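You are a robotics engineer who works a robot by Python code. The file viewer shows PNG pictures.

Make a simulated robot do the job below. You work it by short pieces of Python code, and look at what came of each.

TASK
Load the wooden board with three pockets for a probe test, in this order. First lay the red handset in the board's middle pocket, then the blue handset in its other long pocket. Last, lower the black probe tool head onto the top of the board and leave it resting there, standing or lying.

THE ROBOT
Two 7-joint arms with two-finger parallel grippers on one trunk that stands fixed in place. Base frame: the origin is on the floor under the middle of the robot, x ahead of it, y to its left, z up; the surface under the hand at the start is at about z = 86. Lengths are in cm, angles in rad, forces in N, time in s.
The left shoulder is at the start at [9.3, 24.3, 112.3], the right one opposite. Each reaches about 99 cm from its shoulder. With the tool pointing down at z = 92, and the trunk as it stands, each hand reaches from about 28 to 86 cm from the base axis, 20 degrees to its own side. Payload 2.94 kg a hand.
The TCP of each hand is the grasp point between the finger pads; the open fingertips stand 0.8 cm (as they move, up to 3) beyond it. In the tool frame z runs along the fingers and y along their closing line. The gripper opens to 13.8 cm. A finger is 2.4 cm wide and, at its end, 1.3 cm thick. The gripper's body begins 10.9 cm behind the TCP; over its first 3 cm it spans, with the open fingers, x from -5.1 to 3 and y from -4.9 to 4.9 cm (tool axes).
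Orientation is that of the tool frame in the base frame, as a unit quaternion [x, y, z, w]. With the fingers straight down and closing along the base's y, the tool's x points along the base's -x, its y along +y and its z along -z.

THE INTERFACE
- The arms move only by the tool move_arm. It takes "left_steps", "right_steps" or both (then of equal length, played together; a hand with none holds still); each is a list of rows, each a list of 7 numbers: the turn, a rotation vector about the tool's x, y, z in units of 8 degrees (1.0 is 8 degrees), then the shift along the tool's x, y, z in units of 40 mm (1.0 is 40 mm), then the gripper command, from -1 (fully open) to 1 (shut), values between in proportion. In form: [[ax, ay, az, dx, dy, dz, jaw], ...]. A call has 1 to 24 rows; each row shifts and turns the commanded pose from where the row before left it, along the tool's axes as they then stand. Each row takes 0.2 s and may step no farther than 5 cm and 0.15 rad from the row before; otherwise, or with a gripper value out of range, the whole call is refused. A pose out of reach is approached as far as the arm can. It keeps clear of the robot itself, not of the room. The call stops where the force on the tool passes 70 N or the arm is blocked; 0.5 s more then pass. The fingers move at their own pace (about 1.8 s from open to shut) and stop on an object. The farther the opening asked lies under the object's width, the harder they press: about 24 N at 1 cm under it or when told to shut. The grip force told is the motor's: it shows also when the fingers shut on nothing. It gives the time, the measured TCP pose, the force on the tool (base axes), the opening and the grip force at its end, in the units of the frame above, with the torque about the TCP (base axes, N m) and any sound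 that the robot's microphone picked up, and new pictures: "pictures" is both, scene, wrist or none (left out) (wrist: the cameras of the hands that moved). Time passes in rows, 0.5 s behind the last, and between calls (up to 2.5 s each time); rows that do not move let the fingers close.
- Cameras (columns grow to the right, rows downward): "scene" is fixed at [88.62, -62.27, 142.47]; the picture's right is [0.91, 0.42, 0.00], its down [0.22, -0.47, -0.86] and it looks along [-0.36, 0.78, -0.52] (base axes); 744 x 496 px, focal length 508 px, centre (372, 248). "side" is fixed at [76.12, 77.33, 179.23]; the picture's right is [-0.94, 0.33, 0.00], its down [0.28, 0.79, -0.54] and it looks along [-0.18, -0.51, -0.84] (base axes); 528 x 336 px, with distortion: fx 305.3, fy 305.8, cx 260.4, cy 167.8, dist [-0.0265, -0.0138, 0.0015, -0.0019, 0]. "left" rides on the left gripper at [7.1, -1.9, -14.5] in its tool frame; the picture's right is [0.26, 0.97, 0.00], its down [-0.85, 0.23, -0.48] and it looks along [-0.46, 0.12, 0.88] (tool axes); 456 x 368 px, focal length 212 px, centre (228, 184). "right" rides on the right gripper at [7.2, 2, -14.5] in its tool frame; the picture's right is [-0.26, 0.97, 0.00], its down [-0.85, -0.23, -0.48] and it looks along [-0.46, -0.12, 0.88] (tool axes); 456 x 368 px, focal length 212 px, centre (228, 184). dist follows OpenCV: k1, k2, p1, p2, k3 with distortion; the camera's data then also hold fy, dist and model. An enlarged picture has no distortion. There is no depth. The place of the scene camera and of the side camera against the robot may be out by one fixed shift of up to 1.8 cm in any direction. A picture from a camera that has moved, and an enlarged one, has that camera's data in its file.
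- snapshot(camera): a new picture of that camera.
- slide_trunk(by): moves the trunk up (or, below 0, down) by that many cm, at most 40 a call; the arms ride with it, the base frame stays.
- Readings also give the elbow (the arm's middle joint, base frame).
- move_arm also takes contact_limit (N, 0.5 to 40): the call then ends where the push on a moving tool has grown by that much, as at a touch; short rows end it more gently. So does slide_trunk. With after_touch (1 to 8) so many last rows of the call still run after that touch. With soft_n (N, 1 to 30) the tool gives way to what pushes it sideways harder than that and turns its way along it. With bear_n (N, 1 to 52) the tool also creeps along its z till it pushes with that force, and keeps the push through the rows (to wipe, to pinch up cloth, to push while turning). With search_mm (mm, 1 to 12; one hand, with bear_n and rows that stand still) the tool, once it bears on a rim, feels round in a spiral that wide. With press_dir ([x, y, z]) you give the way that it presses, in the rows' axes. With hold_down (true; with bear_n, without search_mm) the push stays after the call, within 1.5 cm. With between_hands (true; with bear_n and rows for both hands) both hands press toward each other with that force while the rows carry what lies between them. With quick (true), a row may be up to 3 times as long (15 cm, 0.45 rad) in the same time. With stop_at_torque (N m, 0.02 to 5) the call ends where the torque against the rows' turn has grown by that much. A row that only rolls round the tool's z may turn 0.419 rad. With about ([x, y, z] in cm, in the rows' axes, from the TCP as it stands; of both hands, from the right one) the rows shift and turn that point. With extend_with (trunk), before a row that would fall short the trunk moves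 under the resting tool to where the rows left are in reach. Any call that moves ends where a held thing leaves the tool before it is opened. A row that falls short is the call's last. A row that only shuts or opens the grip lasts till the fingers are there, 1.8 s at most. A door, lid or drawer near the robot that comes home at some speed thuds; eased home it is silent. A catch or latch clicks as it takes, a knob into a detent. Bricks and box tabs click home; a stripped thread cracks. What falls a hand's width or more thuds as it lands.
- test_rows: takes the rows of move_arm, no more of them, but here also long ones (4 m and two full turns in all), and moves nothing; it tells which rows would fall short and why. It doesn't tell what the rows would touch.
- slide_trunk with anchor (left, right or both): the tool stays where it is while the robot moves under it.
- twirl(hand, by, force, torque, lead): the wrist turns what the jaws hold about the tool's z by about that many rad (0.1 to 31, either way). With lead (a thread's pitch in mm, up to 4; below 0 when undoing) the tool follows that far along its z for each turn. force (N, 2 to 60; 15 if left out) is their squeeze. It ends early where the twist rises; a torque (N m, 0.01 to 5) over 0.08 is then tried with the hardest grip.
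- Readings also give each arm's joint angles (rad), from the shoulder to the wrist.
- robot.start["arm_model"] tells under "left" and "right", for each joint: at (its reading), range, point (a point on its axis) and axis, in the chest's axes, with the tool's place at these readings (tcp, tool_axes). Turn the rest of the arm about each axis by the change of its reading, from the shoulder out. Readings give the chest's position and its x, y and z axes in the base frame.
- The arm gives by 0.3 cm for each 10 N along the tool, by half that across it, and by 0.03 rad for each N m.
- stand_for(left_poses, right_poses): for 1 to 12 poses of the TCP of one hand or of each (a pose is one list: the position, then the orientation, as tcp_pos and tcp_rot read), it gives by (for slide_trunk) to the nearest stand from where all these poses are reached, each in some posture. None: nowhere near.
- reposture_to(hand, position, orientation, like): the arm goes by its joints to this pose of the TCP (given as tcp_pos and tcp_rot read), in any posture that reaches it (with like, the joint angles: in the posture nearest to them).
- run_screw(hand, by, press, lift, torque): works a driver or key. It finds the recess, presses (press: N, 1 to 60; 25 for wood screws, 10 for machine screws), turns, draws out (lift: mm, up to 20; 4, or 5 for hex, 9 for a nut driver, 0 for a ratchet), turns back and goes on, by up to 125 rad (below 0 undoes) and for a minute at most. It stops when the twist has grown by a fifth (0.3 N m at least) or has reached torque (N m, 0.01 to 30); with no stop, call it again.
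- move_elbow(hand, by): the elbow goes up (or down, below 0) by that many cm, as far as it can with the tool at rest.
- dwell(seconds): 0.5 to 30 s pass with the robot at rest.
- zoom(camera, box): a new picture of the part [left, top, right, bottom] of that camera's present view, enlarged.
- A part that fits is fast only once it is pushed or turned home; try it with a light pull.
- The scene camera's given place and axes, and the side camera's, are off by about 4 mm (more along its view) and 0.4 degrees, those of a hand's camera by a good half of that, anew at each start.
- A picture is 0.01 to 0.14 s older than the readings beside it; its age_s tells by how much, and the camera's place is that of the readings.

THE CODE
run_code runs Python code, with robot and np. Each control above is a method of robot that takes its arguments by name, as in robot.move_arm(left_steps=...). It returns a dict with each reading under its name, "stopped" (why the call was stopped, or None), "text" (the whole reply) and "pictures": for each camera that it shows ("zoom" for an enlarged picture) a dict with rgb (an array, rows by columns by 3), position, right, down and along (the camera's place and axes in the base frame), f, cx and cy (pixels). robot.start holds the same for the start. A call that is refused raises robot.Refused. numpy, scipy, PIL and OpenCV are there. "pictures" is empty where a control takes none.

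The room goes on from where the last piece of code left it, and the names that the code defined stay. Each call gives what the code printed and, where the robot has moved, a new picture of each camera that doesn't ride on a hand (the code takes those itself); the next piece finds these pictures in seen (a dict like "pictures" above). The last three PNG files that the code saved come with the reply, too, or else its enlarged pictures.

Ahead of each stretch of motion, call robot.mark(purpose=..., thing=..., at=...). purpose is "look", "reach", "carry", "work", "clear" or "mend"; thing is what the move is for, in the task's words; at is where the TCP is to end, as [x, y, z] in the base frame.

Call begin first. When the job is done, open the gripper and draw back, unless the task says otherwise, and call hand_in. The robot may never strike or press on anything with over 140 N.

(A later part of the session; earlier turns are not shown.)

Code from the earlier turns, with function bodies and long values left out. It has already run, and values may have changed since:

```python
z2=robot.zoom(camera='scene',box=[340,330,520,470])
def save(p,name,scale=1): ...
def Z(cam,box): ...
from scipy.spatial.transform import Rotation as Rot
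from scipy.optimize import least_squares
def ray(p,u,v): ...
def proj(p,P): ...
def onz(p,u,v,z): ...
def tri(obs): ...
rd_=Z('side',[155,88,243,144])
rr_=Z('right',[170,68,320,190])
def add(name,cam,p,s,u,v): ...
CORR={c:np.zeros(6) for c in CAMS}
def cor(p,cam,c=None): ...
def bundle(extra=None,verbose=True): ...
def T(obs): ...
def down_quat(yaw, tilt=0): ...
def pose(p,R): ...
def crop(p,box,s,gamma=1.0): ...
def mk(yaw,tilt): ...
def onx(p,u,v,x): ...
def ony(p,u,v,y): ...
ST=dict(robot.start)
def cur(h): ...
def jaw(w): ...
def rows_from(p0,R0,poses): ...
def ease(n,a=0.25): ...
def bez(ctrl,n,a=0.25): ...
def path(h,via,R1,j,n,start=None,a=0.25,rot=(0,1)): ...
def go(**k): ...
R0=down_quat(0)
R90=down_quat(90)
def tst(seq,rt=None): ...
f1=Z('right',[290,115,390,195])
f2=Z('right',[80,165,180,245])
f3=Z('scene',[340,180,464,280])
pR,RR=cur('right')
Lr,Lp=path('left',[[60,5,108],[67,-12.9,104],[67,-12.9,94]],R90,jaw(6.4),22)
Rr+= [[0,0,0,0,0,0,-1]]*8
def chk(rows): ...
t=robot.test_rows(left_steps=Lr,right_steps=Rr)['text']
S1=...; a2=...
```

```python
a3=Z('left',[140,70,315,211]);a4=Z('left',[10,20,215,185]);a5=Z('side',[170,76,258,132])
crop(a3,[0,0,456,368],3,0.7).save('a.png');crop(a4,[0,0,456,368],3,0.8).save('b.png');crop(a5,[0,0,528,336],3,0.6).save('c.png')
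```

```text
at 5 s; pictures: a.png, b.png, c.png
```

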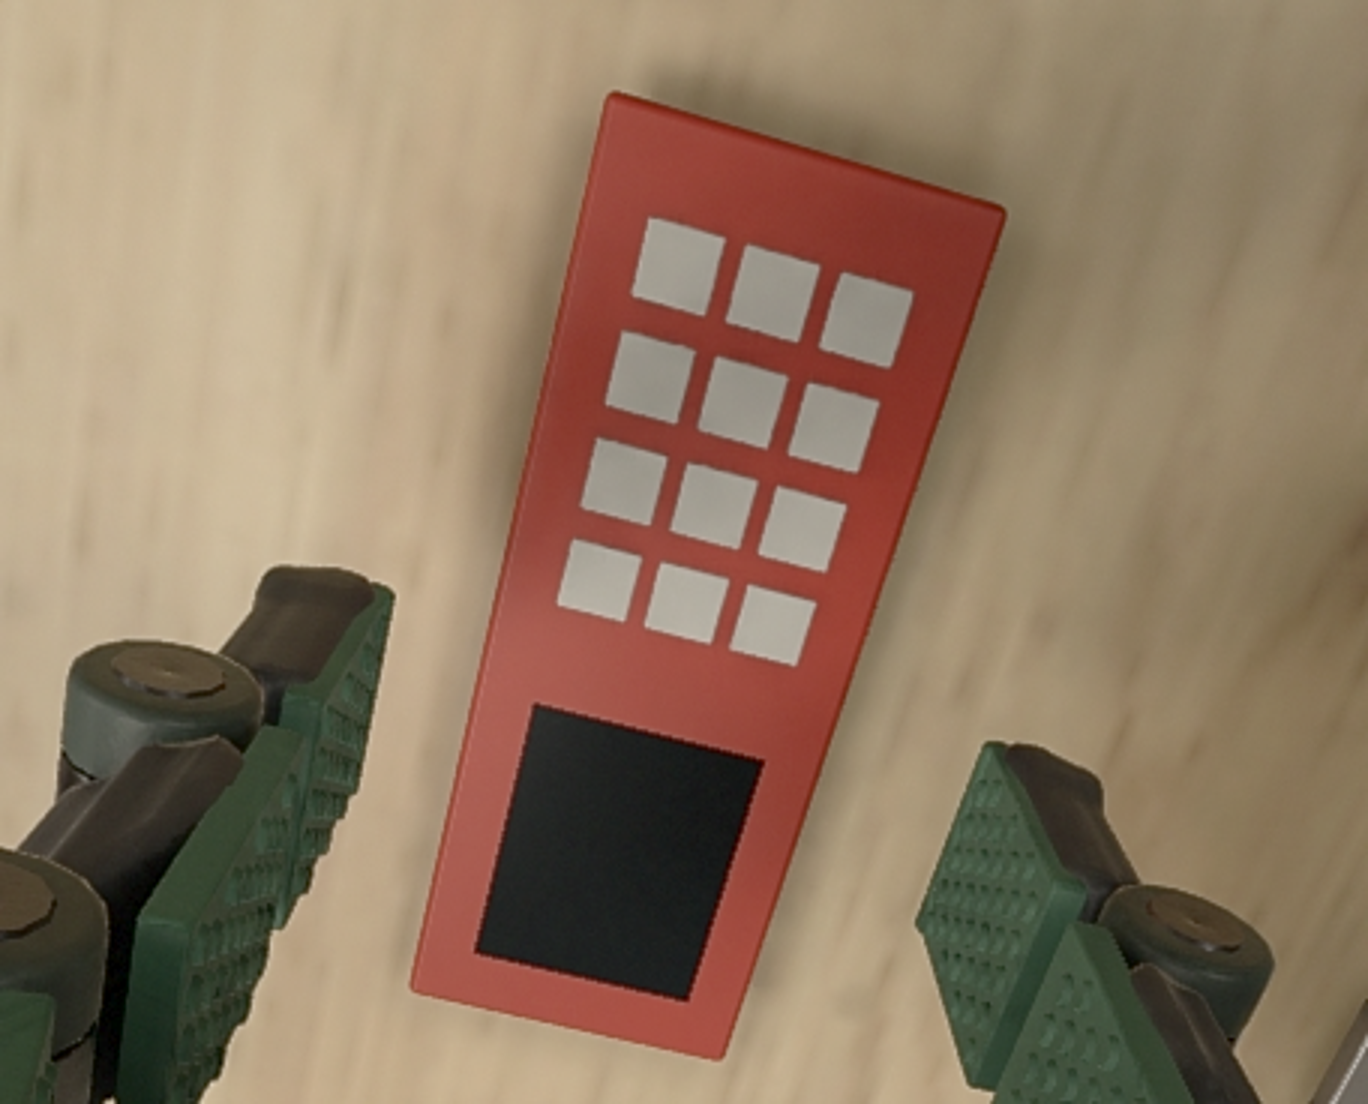

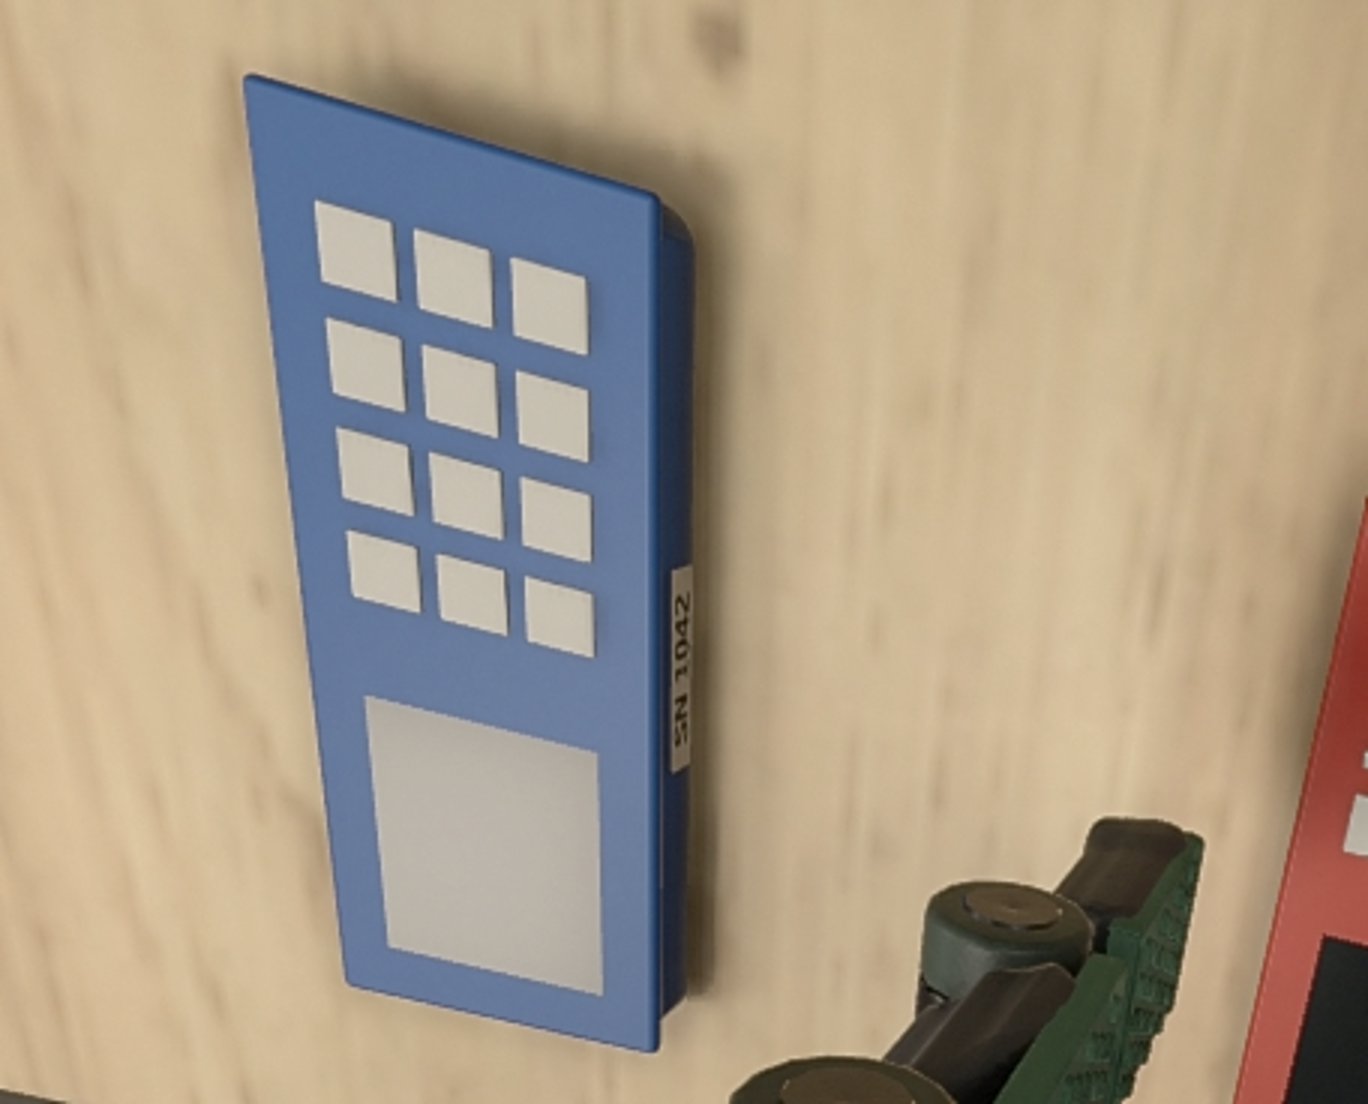

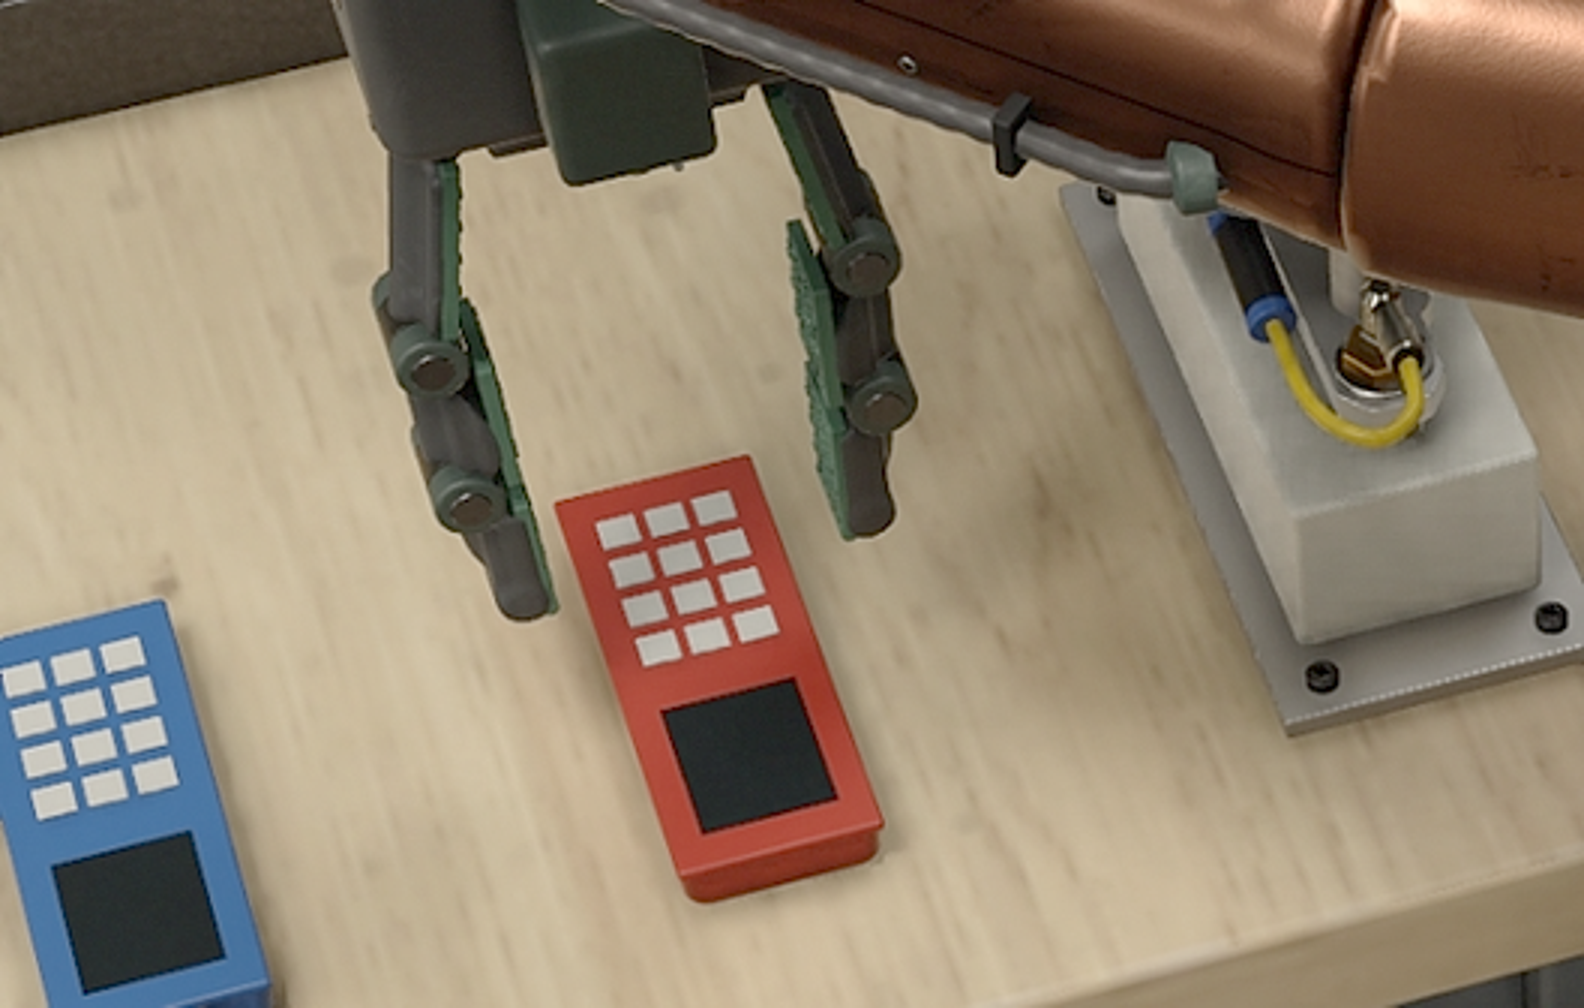

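```python
for n,a in [('rs--',(765,761)),('rs-+',(689,1001)),('rs++',(474,952)),('rs+-',(534,703)),('r--',(1009,207)),('r-+',(723,1062)),('r++',(408,991)),('r+-',(608,89))]: add(n,'left',a3,3,*a)
for n,a in [('bs--',(598,753)),('bs-+',(602,996)),('bs++',(387,946)),('bs+-',(364,695)),('b--',(660,194)),('b-+',(659,1054)),('b++',(345,982)),('b+-',(242,70))]: add(n,'left',a4,3,*a)
add('pl-','scene',a2,2,401,323);add('pl-','left',a3,3,1194,920)
add('pl+','scene',a2,2,851,466);add('pl+','left',a3,3,168,670)
for n,a,b in [('rt1',(368,300),(857,297)),('rt2',(398,692),(1032,331))]:
    add(n,'right',f1,3,*a);add(n,'scene',f3,2,*b)
p1,R1=np.array(S1['left_tcp_pos']),Rot.from_quat(S1['left_tcp_rot'])
def extra(D,C):
    a=R1.inv().apply(D['pl-']-p1);b=R1.inv().apply(D['pl+']-p1)
    r=[(a[1]+b[1])/2/0.05,(a[0]-b[0])/0.05,(a[2]-b[2])/0.05]
    q=cor(a5,'side',C['side'])
    for t,uv in ((a,(884,407)),(b,(469,509))):
        r+=list((proj(q,p1+R1.apply(t*[-1,1,1]))-np.array(uv)/3)/1.0)
    m=(D['rt1']+D['rt2'])/2-pR
    r+=[m[0]/0.06,(m[1]-6.95)/0.1,(m[2]+0.7)/0.1]
    return r
PT,SD=bundle(extra)
for n in PT: print(n,PT[n],SD[n])
print(R1.inv().apply(PT['pl-']-p1),R1.inv().apply(PT['pl+']-p1))
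for ob in ([('left',a3,3,986,745),('scene',a2,2,469,485)],[('left',a3,3,917,922),('scene',a2,2,521,410),('side',a5,3,846,539)],[('left',a3,3,394,590),('scene',a2,2,783,590)]):
    X,e=T(ob);print('tip',X,R1.inv().apply(X-p1),np.round(e,2))
print('knot',T([('side',rd_,2.5,360,305),('right',rr_,3,365,881),('scene',z2['pictures']['zoom'],1,421,438),('left',a4,3,720,42)]))
print('label',T([('left',a4,3,692,566),('right',rr_,3,633,824)]))
```

```text
scene [ 0.06 -0.29 -0.07] [-0.74  0.35 -0.24]
side [ 0.18 -0.17 -0.04] [-0.01 -1.35 -0.39]
left [0.13 0.03 0.04] [ 0.33 -0.4   0.51]
right [-0.08  0.    0.12] [-0.13  0.06 -0.17]
rms 0.42177789780275504 max 2.5621589055393788
rs-- [ 65.38 -11.79  87.53] [0.04 0.04 0.1 ]
rs-+ [65.37 -7.83 87.54] [0.04 0.04 0.1 ]
rs++ [68.56 -7.84 87.55] [0.04 0.04 0.1 ]
rs+- [ 68.56 -11.81  87.54] [0.04 0.04 0.1 ]
r-- [ 64.59 -19.17  87.41] [0.05 0.05 0.1 ]
r-+ [64.57 -6.87 87.44] [0.04 0.04 0.1 ]
r++ [69.35 -6.88 87.44] [0.03 0.04 0.1 ]
r+- [ 69.37 -19.16  87.41] [0.04 0.04 0.1 ]
bs-- [ 79.37 -11.79  87.54] [0.04 0.04 0.1 ]
bs-+ [79.37 -7.81 87.55] [0.04 0.04 0.1 ]
bs++ [82.57 -7.81 87.55] [0.04 0.04 0.1 ]
bs+- [ 82.57 -11.8   87.56] [0.04 0.04 0.1 ]
b-- [ 78.59 -19.16  87.37] [0.04 0.05 0.1 ]
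b-+ [78.57 -6.86 87.44] [0.03 0.04 0.1 ]
b++ [83.36 -6.88 87.46] [0.04 0.04 0.1 ]
b+- [ 83.38 -19.13  87.44] [0.05 0.05 0.1 ]
n-- [59.27 48.83 90.  ] [0.06 0.08 0.13]
n-+ [59.25 61.21 89.99] [0.07 0.09 0.13]
n++ [64.24 61.23 90.  ] [0.07 0.09 0.13]
n+- [64.25 48.85 90.  ] [0.06 0.07 0.13]
m-- [67.97 48.84 89.99] [0.06 0.07 0.13]
m-+ [67.95 61.23 90.  ] [0.07 0.09 0.13]
m++ [73.25 61.25 89.99] [0.07 0.09 0.13]
m+- [73.27 48.86 90.  ] [0.06 0.07 0.13]
c-- [76.66 51.66 89.99] [0.06 0.08 0.13]
c-+ [76.66 58.44 90.  ] [0.07 0.08 0.13]
c++ [80.65 58.46 90.  ] [0.07 0.08 0.13]
c+- [80.66 51.67 90.  ] [0.07 0.08 0.13]
k1 [75.84 55.24 90.01] [0.07 0.08 0.13]
k2 [82.65 55.24 90.01] [0.07 0.08 0.13]
ln1 [60.67 46.85 90.01] [0.06 0.07 0.12]
ln2 [64.69 46.85 90.  ] [0.06 0.07 0.13]
s1 [33.83  2.86 84.07] [0.07 0.08 0.12]
s2 [33.78 23.06 84.07] [0.06 0.06 0.11]
s3 [50.03 23.07 84.07] [0.06 0.06 0.12]
s4 [50.04  2.87 84.07] [0.05 0.05 0.11]
d1 [43.75  2.98 84.13] [0.06 0.05 0.11]
d2 [43.72  8.82 84.14] [0.05 0.05 0.11]
d3 [46.91  8.81 84.15] [0.05 0.05 0.11]
d4 [46.94  3.   84.15] [0.05 0.05 0.11]
h1 [ 49.37 -14.26 100.56] [0.06 0.05 0.09]
h2 [ 52.59 -14.27 100.56] [0.06 0.05 0.09]
h3 [ 54.18 -17.04 100.54] [0.06 0.05 0.09]
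h4 [ 52.59 -19.8  100.55] [0.06 0.05 0.09]
pl- [ 62.41 -14.4   95.03] [0.04 0.05 0.1 ]
pl+ [ 71.61 -14.41  95.05] [0.04 0.05 0.1 ]
rt1 [ 67.96  -7.33 112.5 ] [0.04 0.06 0.08]
rt2 [ 70.34  -7.31 112.49] [0.04 0.06 0.08]
[ 1.36  4.57 -0.88] [ 1.34 -4.64 -0.87]
tip [ 63.66 -14.13  91.19] [1.09 3.32 2.97] [0. 0.]
tip [ 63.7  -11.84  91.28] [-1.19  3.29  2.89] [0.01 0.01 0.  ]
tip [ 70.29 -14.15  91.16] [ 1.1  -3.31  3.02] [0.01 0.01]
knot (array([ 78.52, -20.97,  86.11]), [0.04198378825894264, 0.023209075429012696, 0.006413833406262411, 0.03472213222889413])
label (array([ 78.62, -14.52,  86.43]), [0.021267583961978614, 0.021267583962011106])
at 5 s; pictures: none, as the robot has not moved
```

```python
robot.mark(purpose='reach',thing='red handset',at=[66.97,-13.02,89.85])
Lr,_=path('left',[[66.97,-13.02,89.85]],R90,jaw(6.4),6,a=0.4)
go(left_steps=Lr)
p,R=cur('left')
if np.linalg.norm(p[:2]-[66.97,-13.02])<0.3 and abs(p[2]-89.85)<0.13:
    go(left_steps=[[0,0,0,0,0,0,jaw(3.4)]]*2)
a1=robot.snapshot(camera='left')['pictures']['left'];save(a1,'a.png',2)
a2=Z('scene',[325,340,449,423]);crop(a2,[0,0,744,496],2,0.7).save('b.png')
```

```text
time: 6.8
left_tcp_pos: [67.1, -13.02, 89.73]
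left_tcp_rot: [-0.706, 0.708, 0.0, 0.002]
left_ft_force: [-0.4, -0.9, 0.6]
left_moment: [0.02, 0.0, 0.01]
left_opening: 6.44
left_finger_force: 0.1
left_joint angles: [1.847, 0.201, -1.447, 0.646, -1.367, 1.536, -0.761]
left_elbow: [45.68, 14.4, 116.18]
right_tcp_pos: [49.92, -46.28, 110.19]
right_tcp_rot: [0.0, 1.0, 0.0, -0.001]
right_ft_force: [0.1, -0.3, -0.1]
right_moment: [-0.03, 0.03, 0.01]
right_opening: 13.82
right_finger_force: 0.0
right_joint angles: [1.845, 1.756, -1.244, 1.927, 2.021, -1.833, 0.644]
right_elbow: [17.92, -58.36, 125.61]
left joints allow a turn about the tool's z of: [2.094, -3.84]
trunk travel left (down, up): [-28.1, 45.3]
chest position: [4.89, -0.17, 110.88]
chest axes: [[0.9904, 0.0001, -0.138], [0.0, 1.0, 0.0004], [0.138, -0.0004, 0.9904]]
time: 7.9
left_tcp_pos: [67.13, -13.03, 89.78]
left_tcp_rot: [-0.706, 0.708, 0.001, 0.002]
left_ft_force: [0.3, 0.2, 1.4]
left_mean force: [0.32, -0.18, 0.33]
left_moment: [0.02, 0.02, 0.03]
left_opening: 4.78
left_finger_force: 23.9
left_joint angles: [1.848, 0.199, -1.447, 0.642, -1.367, 1.536, -0.764]
left_elbow: [45.68, 14.4, 116.18]
right_tcp_pos: [49.91, -46.28, 110.18]
right_tcp_rot: [0.0, 1.0, 0.0, -0.001]
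right_ft_force: [0.0, -0.9, 0.5]
right_mean force: [-0.14, -0.08, 0.11]
right_moment: [0.03, 0.03, 0.0]
right_opening: 13.82
right_finger_force: 0.2
right_joint angles: [1.845, 1.756, -1.244, 1.927, 2.021, -1.831, 0.644]
right_elbow: [17.92, -58.36, 125.61]
left joints allow a turn about the tool's z of: [2.094, -3.84]
trunk travel left (down, up): [-28.1, 45.3]
chest position: [4.88, -0.17, 110.88]
chest axes: [[0.9904, 0.0, -0.1379], [0.0, 1.0, 0.0005], [0.1379, -0.0005, 0.9904]]
at 8 s; pictures: scene, side, a.png, b.png
```

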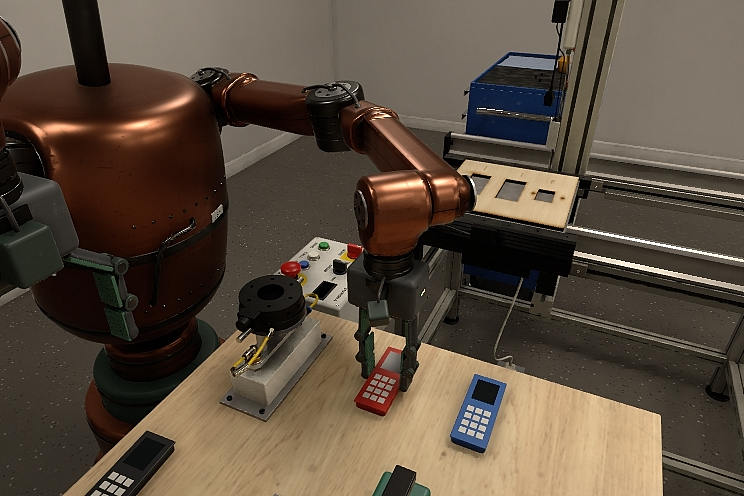

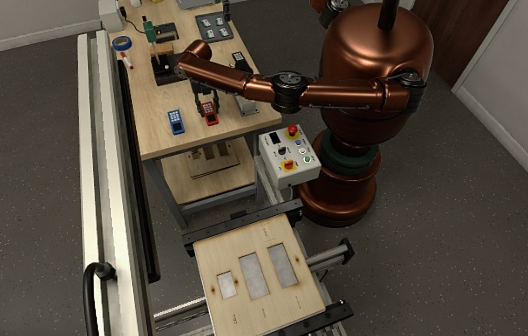

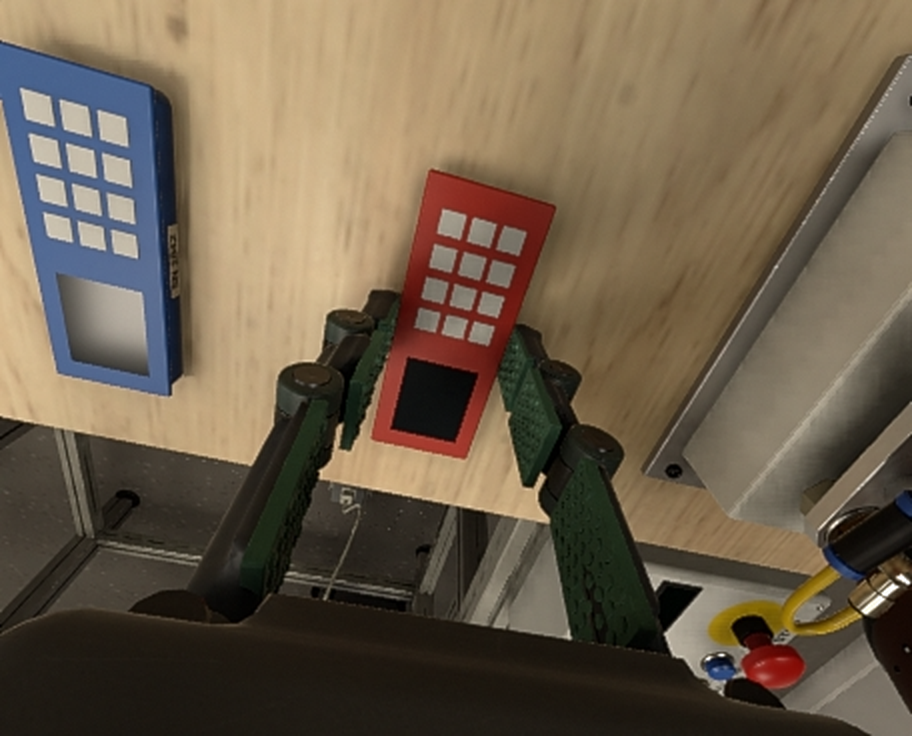

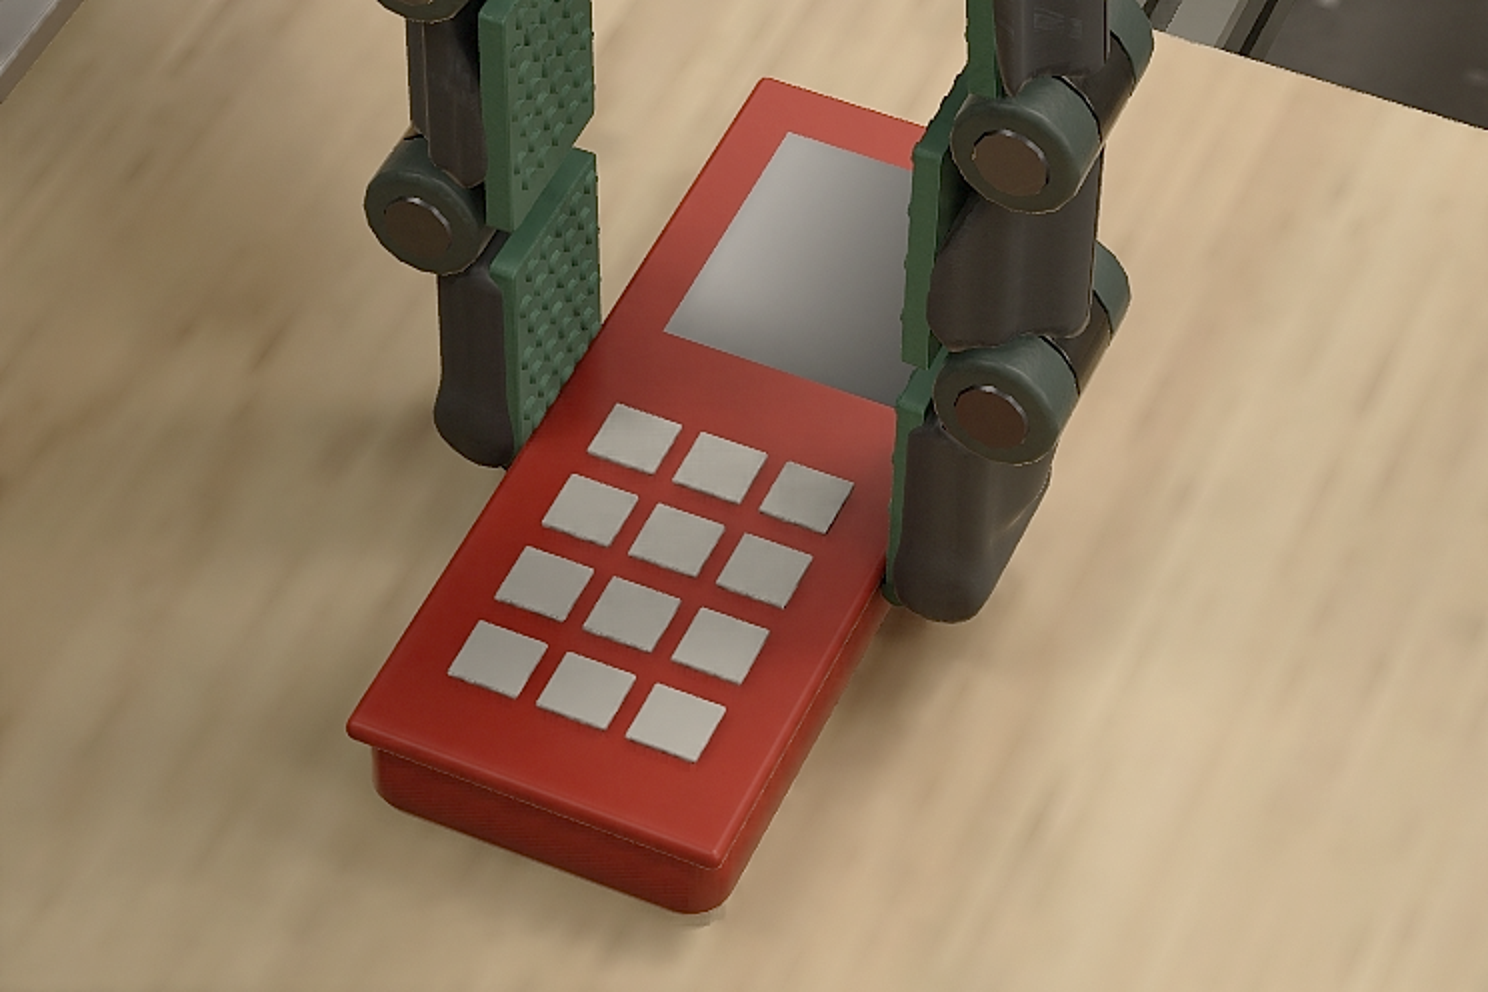

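```python
SG=dict(ST);gr0=Z('left',[140,70,340,240]);gb0=Z('left',[0,10,200,210])
def redmask(p):
    a=p['rgb'].astype(float);return (a[...,0]>1.9*a[...,1])&(a[...,0]>50)
J=jaw(3.4)
robot.mark(purpose='carry',thing='red handset',at=[70.65,55.04,92.85])
Lr,_=path('left',[[67.1,-13.0,92],[67.0,-12.0,94]],R90,J,5,a=0.4)
r=go(left_steps=Lr,pictures='wrist')
m0=redmask(a1)[70:240,170:290];m1=redmask(r['pictures']['left'])[70:240,170:290];iou=(m0&m1).sum()/(m0|m1).sum();print('iou',iou)
if iou>0.85 and r['stopped'] is None:
    Lr,_=path('left',[[66,-2,101],[68,45,102],[70.65,55.04,99],[70.65,55.04,95.5]],R90,J,24);chk(Lr)
    t=robot.test_rows(left_steps=Lr)['text'];print(t)
    if t.startswith('every'): go(left_steps=Lr)
S2=dict(ST)
b1=robot.snapshot(camera='left')['pictures']['left'];save(b1,'a.png',3)
b2=Z('scene',[445,150,569,233]);save(b2,'b.png',2)
b3=Z('side',[200,232,316,306]);save(b3,'c.png',2.5)
```

```text
time: 9.3
left_tcp_pos: [66.94, -11.93, 93.85]
left_tcp_rot: [0.709, -0.705, 0.002, 0.003]
left_ft_force: [0.1, -0.5, 0.0]
left_moment: [0.01, 0.01, -0.02]
left_opening: 4.78
left_finger_force: 24.5
left_joint angles: [1.89, 0.253, -1.421, 0.681, -1.344, 1.585, -0.754]
left_elbow: [45.49, 15.66, 118.15]
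right_tcp_pos: [49.92, -46.27, 110.18]
right_tcp_rot: [0.0, 1.0, 0.0, -0.002]
right_ft_force: [-0.3, -0.2, -0.3]
right_moment: [0.0, 0.0, 0.01]
right_opening: 13.82
right_finger_force: 0.0
right_joint angles: [1.845, 1.756, -1.244, 1.927, 2.021, -1.833, 0.644]
right_elbow: [17.92, -58.36, 125.61]
left joints allow a turn about the tool's z of: [2.269, -3.84]
trunk travel left (down, up): [-28.1, 45.3]
chest position: [4.89, -0.16, 110.88]
chest axes: [[0.9904, 0.0, -0.1381], [0.0, 1.0, 0.0003], [0.1381, -0.0003, 0.9904]]
iou 0.9768833849329205
max step cm 3.85 rad 0.001
every row is in reach
time: 14.5
left_tcp_pos: [70.78, 55.02, 95.61]
left_tcp_rot: [-0.706, 0.708, 0.0, 0.0]
left_ft_force: [0.0, 0.0, -0.7]
left_moment: [0.02, -0.02, 0.01]
left_opening: 4.78
left_finger_force: 24.0
left_joint angles: [1.604, 1.183, -1.41, 0.579, -1.391, 1.642, -1.833]
left_elbow: [36.61, 49.36, 118.31]
right_tcp_pos: [49.87, -46.26, 110.18]
right_tcp_rot: [0.0, 1.0, 0.0, -0.001]
right_ft_force: [0.0, 0.7, -0.9]
right_moment: [0.01, 0.01, 0.0]
right_opening: 13.82
right_finger_force: 0.0
right_joint angles: [1.841, 1.758, -1.246, 1.929, 2.021, -1.829, 0.644]
right_elbow: [17.58, -58.4, 126.03]
left joints allow a turn about the tool's z of: [1.047, -4.712]
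trunk travel left (down, up): [-28.1, 45.3]
chest position: [4.89, 0.02, 111.08]
chest axes: [[0.9905, 0.0, -0.1372], [0.0, 1.0, -0.0001], [0.1372, 0.0001, 0.9905]]
at 15 s; pictures: scene, side, a.png, b.png, c.png
```

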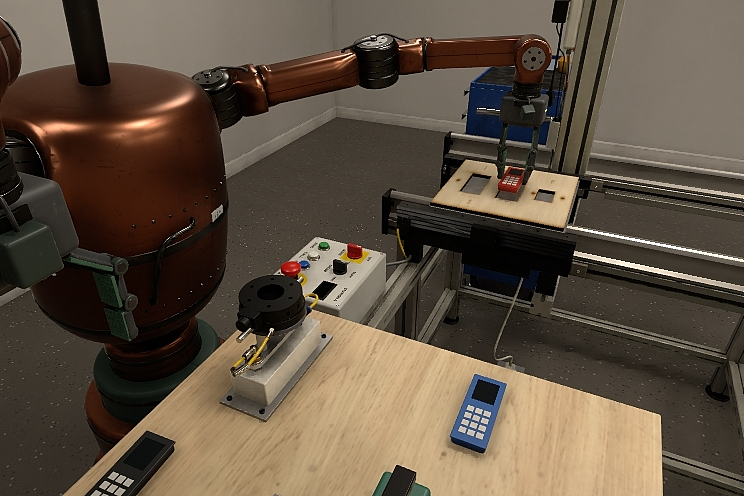

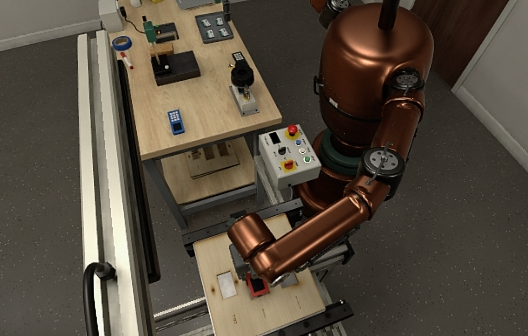

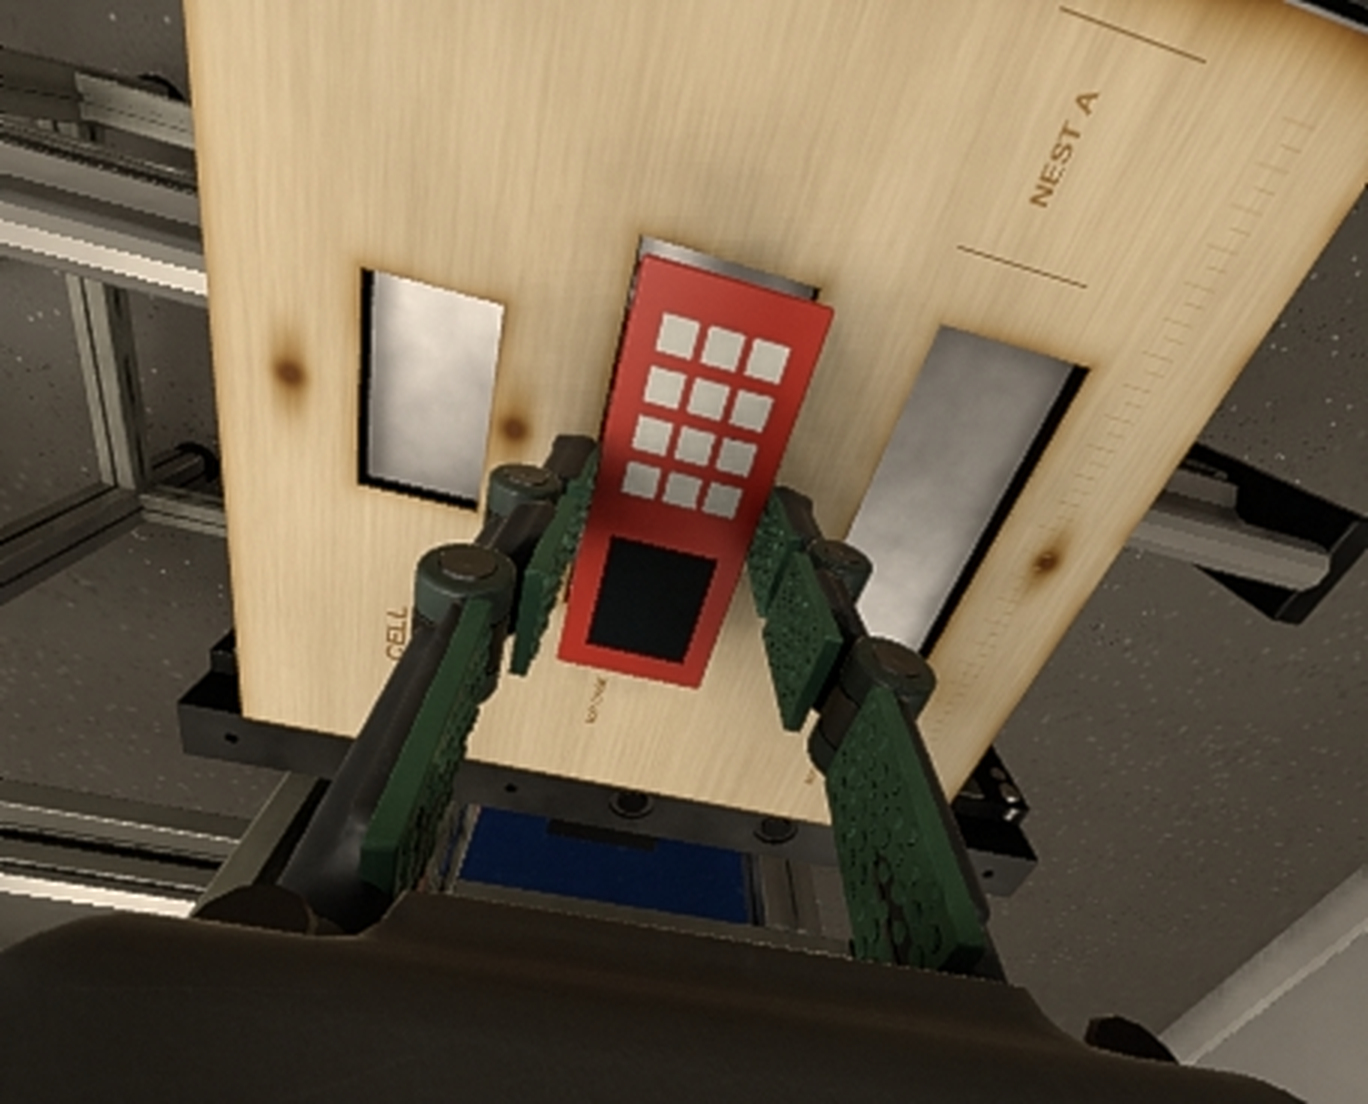

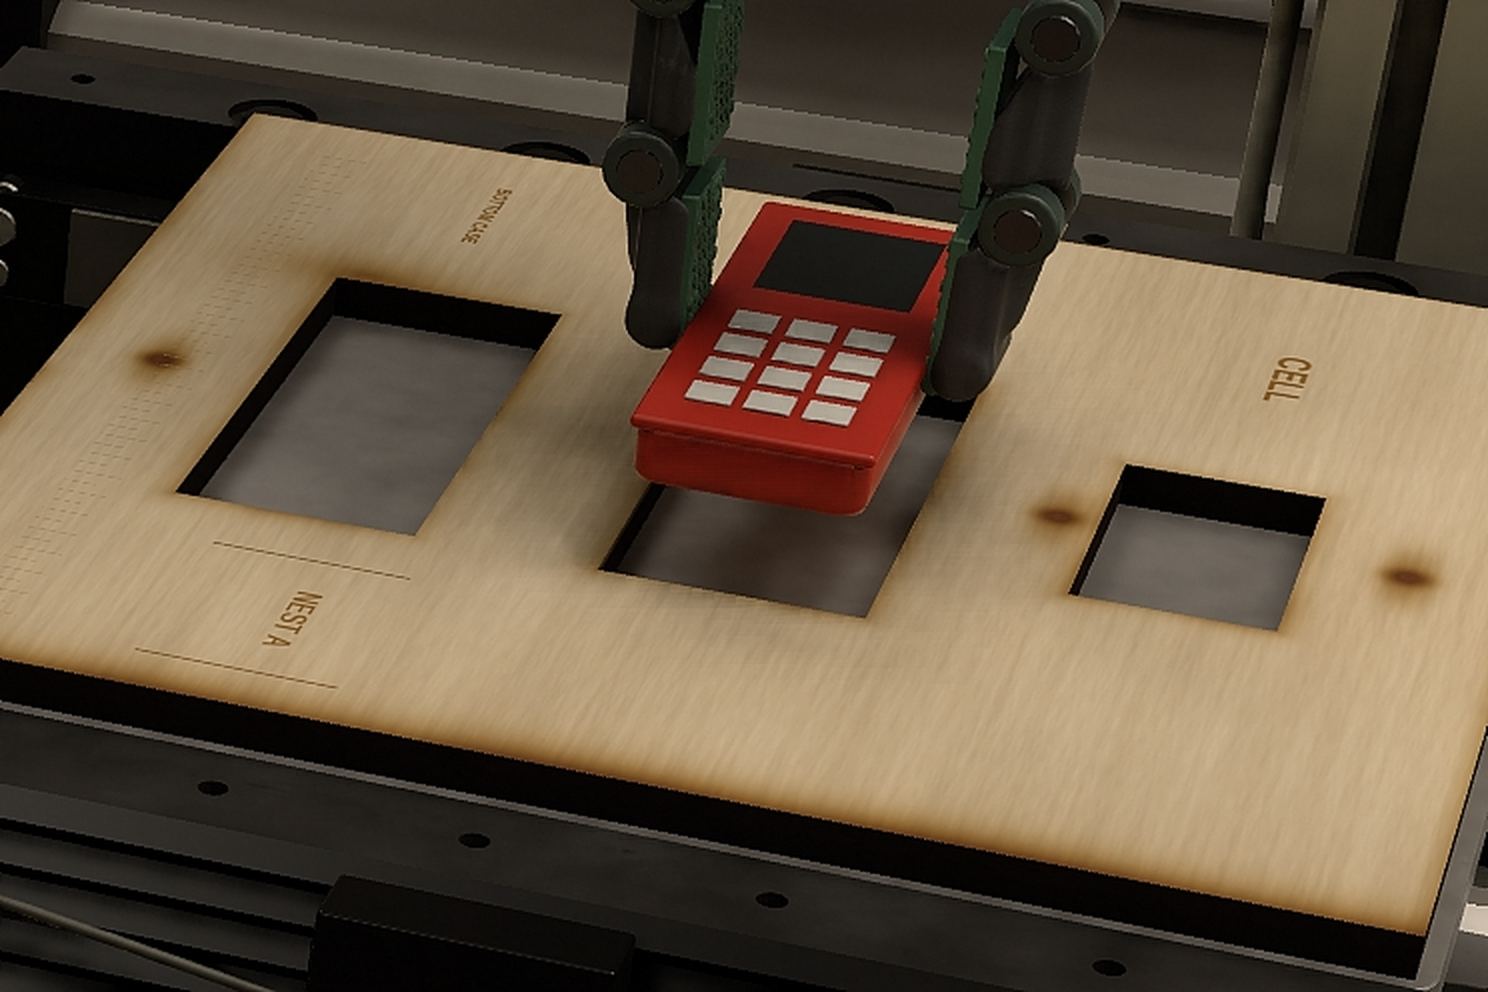

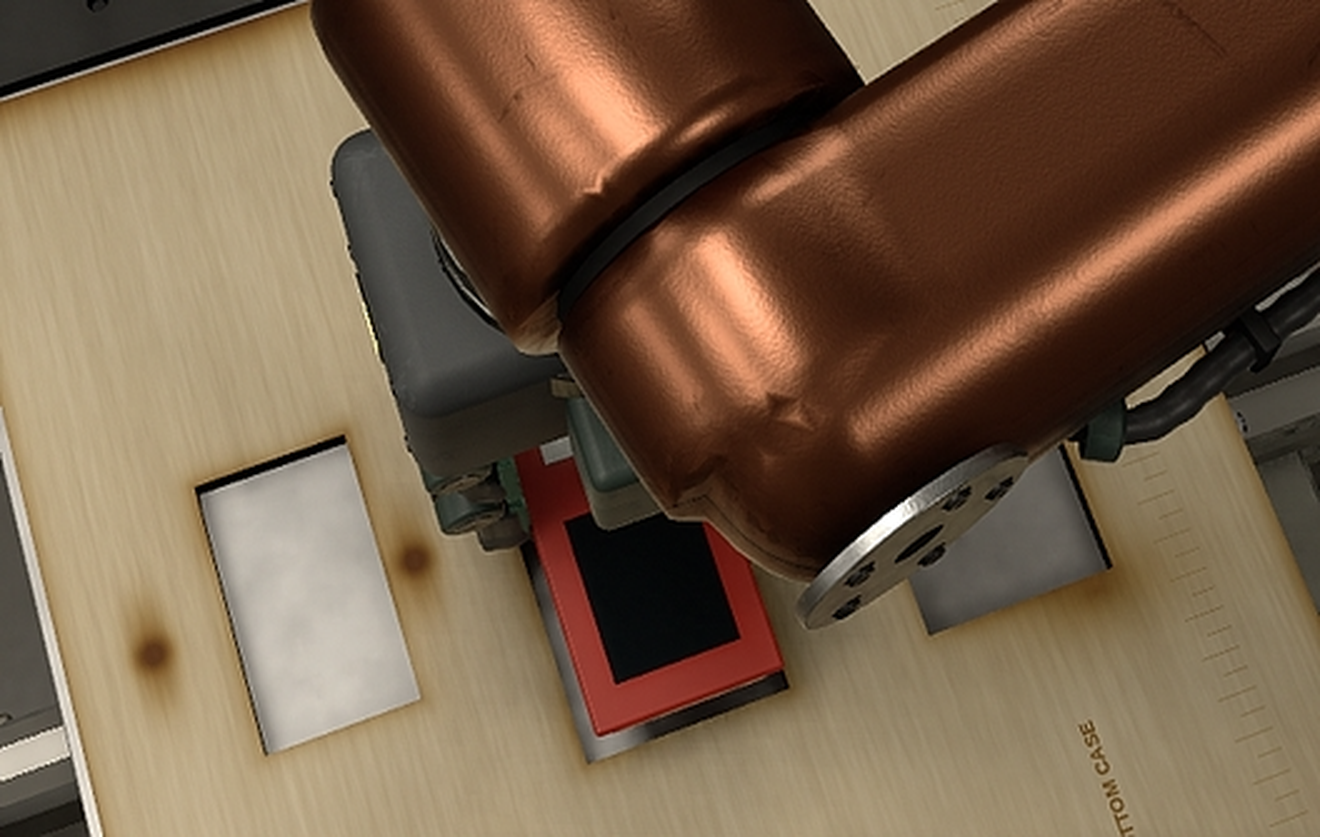

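```python
b4=Z('left',[165,70,305,240]);save(b4,'a.png',3)
for n,a in [('m--',(822,289)),('m+-',(641,235)),('c--',(505,304)),('c+-',(360,267)),('c++',(357,484)),('c-+',(476,511)),('n--',(1091,368)),('n+-',(944,324)),('k1',(514,429)),('k2',(289,373)),('ln1',(1087,287)),('ln2',(958,247))]:
    print(n,onz(cor(b1,'left'),a[0]/3,a[1]/3,90.0)-PT[n])
cs={}
for n,ob in [('--',[('left',b1,3,835,310),('scene',b2,2,629,423)]),('+-',[('left',b1,3,645,253),('scene',b2,2,873,464)]),
             ('-+',[('left',b1,3,698,689),('scene',b2,2,765,201),('side',b3,2.5,785,668)]),('++',[('left',b1,3,557,659),('side',b3,2.5,596,737)]),
             ('s-+',[('left',b1,3,684,664),('scene',b2,2,792,220),('side',b3,2.5,741,638)]),('s+-',[('left',b1,3,612,535),('scene',b2,2,911,310),('side',b3,2.5,564,522)])]:
    X,e=T(ob);cs[n]=X;print(n,X,np.round(e,2))
c=np.mean([cs[k] for k in('--','+-','-+','++')],0);print('centre',c,'pocket',np.mean([PT['m'+k] for k in('--','+-','-+','++')],0))
```

```text
m-- [ 0.21 -0.22  0.01]
m+- [ 0.2  -0.25 -0.  ]
c-- [ 0.17 -0.32  0.01]
c+- [ 0.21 -0.25  0.  ]
c++ [ 0.16 -0.31  0.  ]
c-+ [ 0.27 -0.32  0.  ]
n-- [ 0.3  -0.24 -0.  ]
n+- [ 0.16 -0.26  0.  ]
k1 [ 0.24 -0.27 -0.01]
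k2 [ 0.21 -0.27 -0.01]
ln1 [ 0.26 -0.23 -0.01]
ln2 [ 0.25 -0.22 -0.  ]
-- [68.31 48.81 93.21] [0.11 0.11]
+- [73.04 48.77 93.29] [0.09 0.09]
-+ [68.26 61.23 93.16] [0.23 0.16 0.1 ]
++ [73.05 61.22 92.9 ] [0.11 0.11]
s-+ [69.02 60.26 93.25] [0.2  0.14 0.1 ]
s+- [72.23 56.26 93.35] [0.21 0.11 0.14]
centre [70.66 55.01 93.14] pocket [70.61 55.04 90.  ]
at 15 s; pictures: a.png
```

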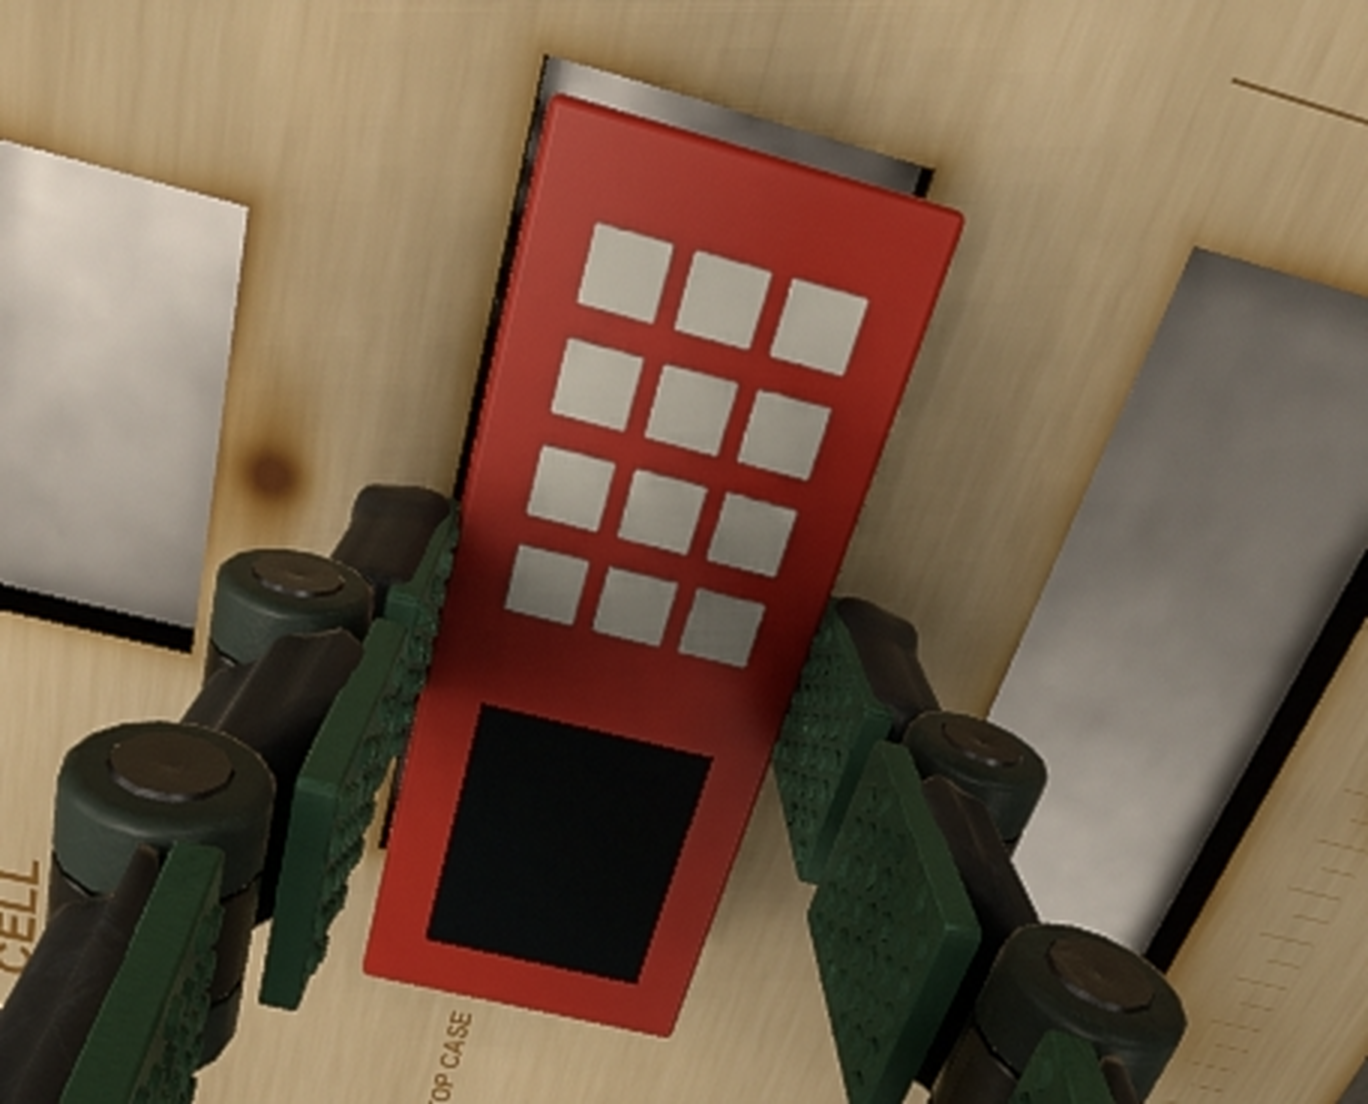

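```python
def pnp(p,s,obs):
    def res(c):
        q=cor(p,'left',CORR['left']+c)
        return np.concatenate([(proj(q,PT[n])-np.array(uv)/s)/0.4 for n,uv in obs]+[c[:3]/np.radians(0.3),c[3:]/0.3])
    r=least_squares(res,np.zeros(6));print('pnp',np.degrees(r.x[:3]),r.x[3:],'rms',np.sqrt(np.mean(r.fun**2)));return CORR['left']+r.x
HM={k:PT['r'+k]-np.array([66.97,-13.02,87.54]) for k in ('--','-+','++','+-','s--','s-+','s++','s+-')}
def fit_handset(obs,x0):
    def res(x):
        R=Rot.from_rotvec(x[3:]);return np.concatenate([proj(q,x[:3]+R.apply(HM[k]))-np.array(uv)/s for k,q,s,uv in obs])
    r=least_squares(res,np.r_[x0,0,0,0]);print('handset',r.x[:3],'rot deg',np.degrees(r.x[3:]),'rms',np.sqrt(np.mean(r.fun**2)));return r.x
c=pnp(b1,3,[('m--',(822,289)),('m+-',(641,235)),('c--',(505,304)),('c+-',(360,267)),('c++',(357,484)),('c-+',(476,511)),('n--',(1091,368)),('n+-',(944,324)),('k1',(514,429)),('k2',(289,373)),('ln1',(1087,287)),('ln2',(958,247))])
ql=cor(b4,'left',c);qs=cor(b2,'scene');qd=cor(b3,'side')
for n,uv in [('m--',(936,170)),('m+-',(543,54)),('m++',(378,848)),('c--',(249,208)),('c-+',(193,654)),('n+-',(1196,246))]: print(n,onz(ql,uv[0]/3,uv[1]/3,90)-PT[n])
oL=[('--',ql,3,(968,213)),('+-',ql,3,(553,91)),('++',ql,3,(362,972)),('-+',ql,3,(670,1038)),('s--',ql,3,(714,757)),('s+-',ql,3,(482,703)),('s++',ql,3,(426,938)),('s-+',ql,3,(637,984))]
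oF=[('--',qs,2,(629,423)),('+-',qs,2,(873,464)),('-+',qs,2,(765,201)),('s-+',qs,2,(792,220)),('s+-',qs,2,(911,310)),('s--',qs,2,(753,286)),('-+',qd,2.5,(785,668)),('++',qd,2.5,(596,737)),('s-+',qd,2.5,(741,638)),('s+-',qd,2.5,(564,522)),('s++',qd,2.5,(614,684))]
for o in (oL,oF,oL+oF): fit_handset(o,[70.6,55,93.3])
```

```text
pnp [-0.15  0.18 -0.05] [0.08 0.24 0.07] rms 0.7347061658532376
m-- [0.01 0.02 0.01]
m+- [ 0.02  0.01 -0.  ]
m++ [-0.01 -0.    0.01]
c-- [-0.02  0.02  0.01]
c-+ [-0.02 -0.    0.  ]
n+- [-0.   -0.01  0.  ]
handset [70.56 55.17 93.27] rot deg [ 0.14  0.11 -0.07] rms 0.22472014984849598
handset [70.55 55.17 93.35] rot deg [ 0.52 -0.65 -0.21] rms 0.4296074113647774
handset [70.56 55.15 93.33] rot deg [ 0.28 -0.22 -0.14] rms 0.5244340626405047
at 15 s; pictures: none, as the robot has not moved
```

```python
p,R=cur('left')
dz=[0.4,0.9,1.3,1.6,1.85,2.1,2.3,2.5,2.65,2.8,2.9,3.0]
poses=[(p+np.array([0.05,-0.12,0])*min(1,(i+1)/2)-[0,0,d],R,J) for i,d in enumerate(dz)]
r=go(left_steps=rows_from(p,R,poses),contact_limit=4)
print(cur('left')[0]-p)
b4=Z('left',[165,70,305,240]);save(b4,'a.png',3)
b2=Z('scene',[445,150,569,233]);save(b2,'b.png',2)
b3=Z('side',[200,232,316,306]);save(b3,'c.png',2.5)
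```

```text
time: 17.4
left_tcp_pos: [70.88, 54.99, 92.94]
left_tcp_rot: [-0.706, 0.708, 0.0, 0.0]
left_ft_force: [-0.4, 0.6, 0.2]
left_moment: [0.01, 0.02, 0.01]
left_opening: 4.78
left_finger_force: 23.2
left_joint angles: [1.56, 1.182, -1.403, 0.604, -1.382, 1.6, -1.819]
left_elbow: [36.53, 49.94, 117.29]
right_tcp_pos: [49.86, -46.27, 110.17]
right_tcp_rot: [0.0, 1.0, 0.0, -0.001]
right_ft_force: [-0.2, 0.6, 0.5]
right_moment: [0.03, -0.02, 0.03]
right_opening: 13.82
right_finger_force: 0.1
right_joint angles: [1.841, 1.758, -1.246, 1.929, 2.021, -1.829, 0.644]
right_elbow: [17.58, -58.4, 126.03]
left joints allow a turn about the tool's z of: [1.047, -4.712]
trunk travel left (down, up): [-28.2, 45.3]
chest position: [4.87, 0.0, 111.08]
chest axes: [[0.9906, 0.0001, -0.137], [-0.0001, 1.0, 0.0], [0.137, 0.0, 0.9906]]
stopped in row 12 (left hand): the force on the tool changed by as much as was asked; the commanded pose now lies on the row's line, as far along as the tool got
[ 0.1  -0.03 -2.67]
at 17 s; pictures: scene, side, a.png, b.png, c.png
```

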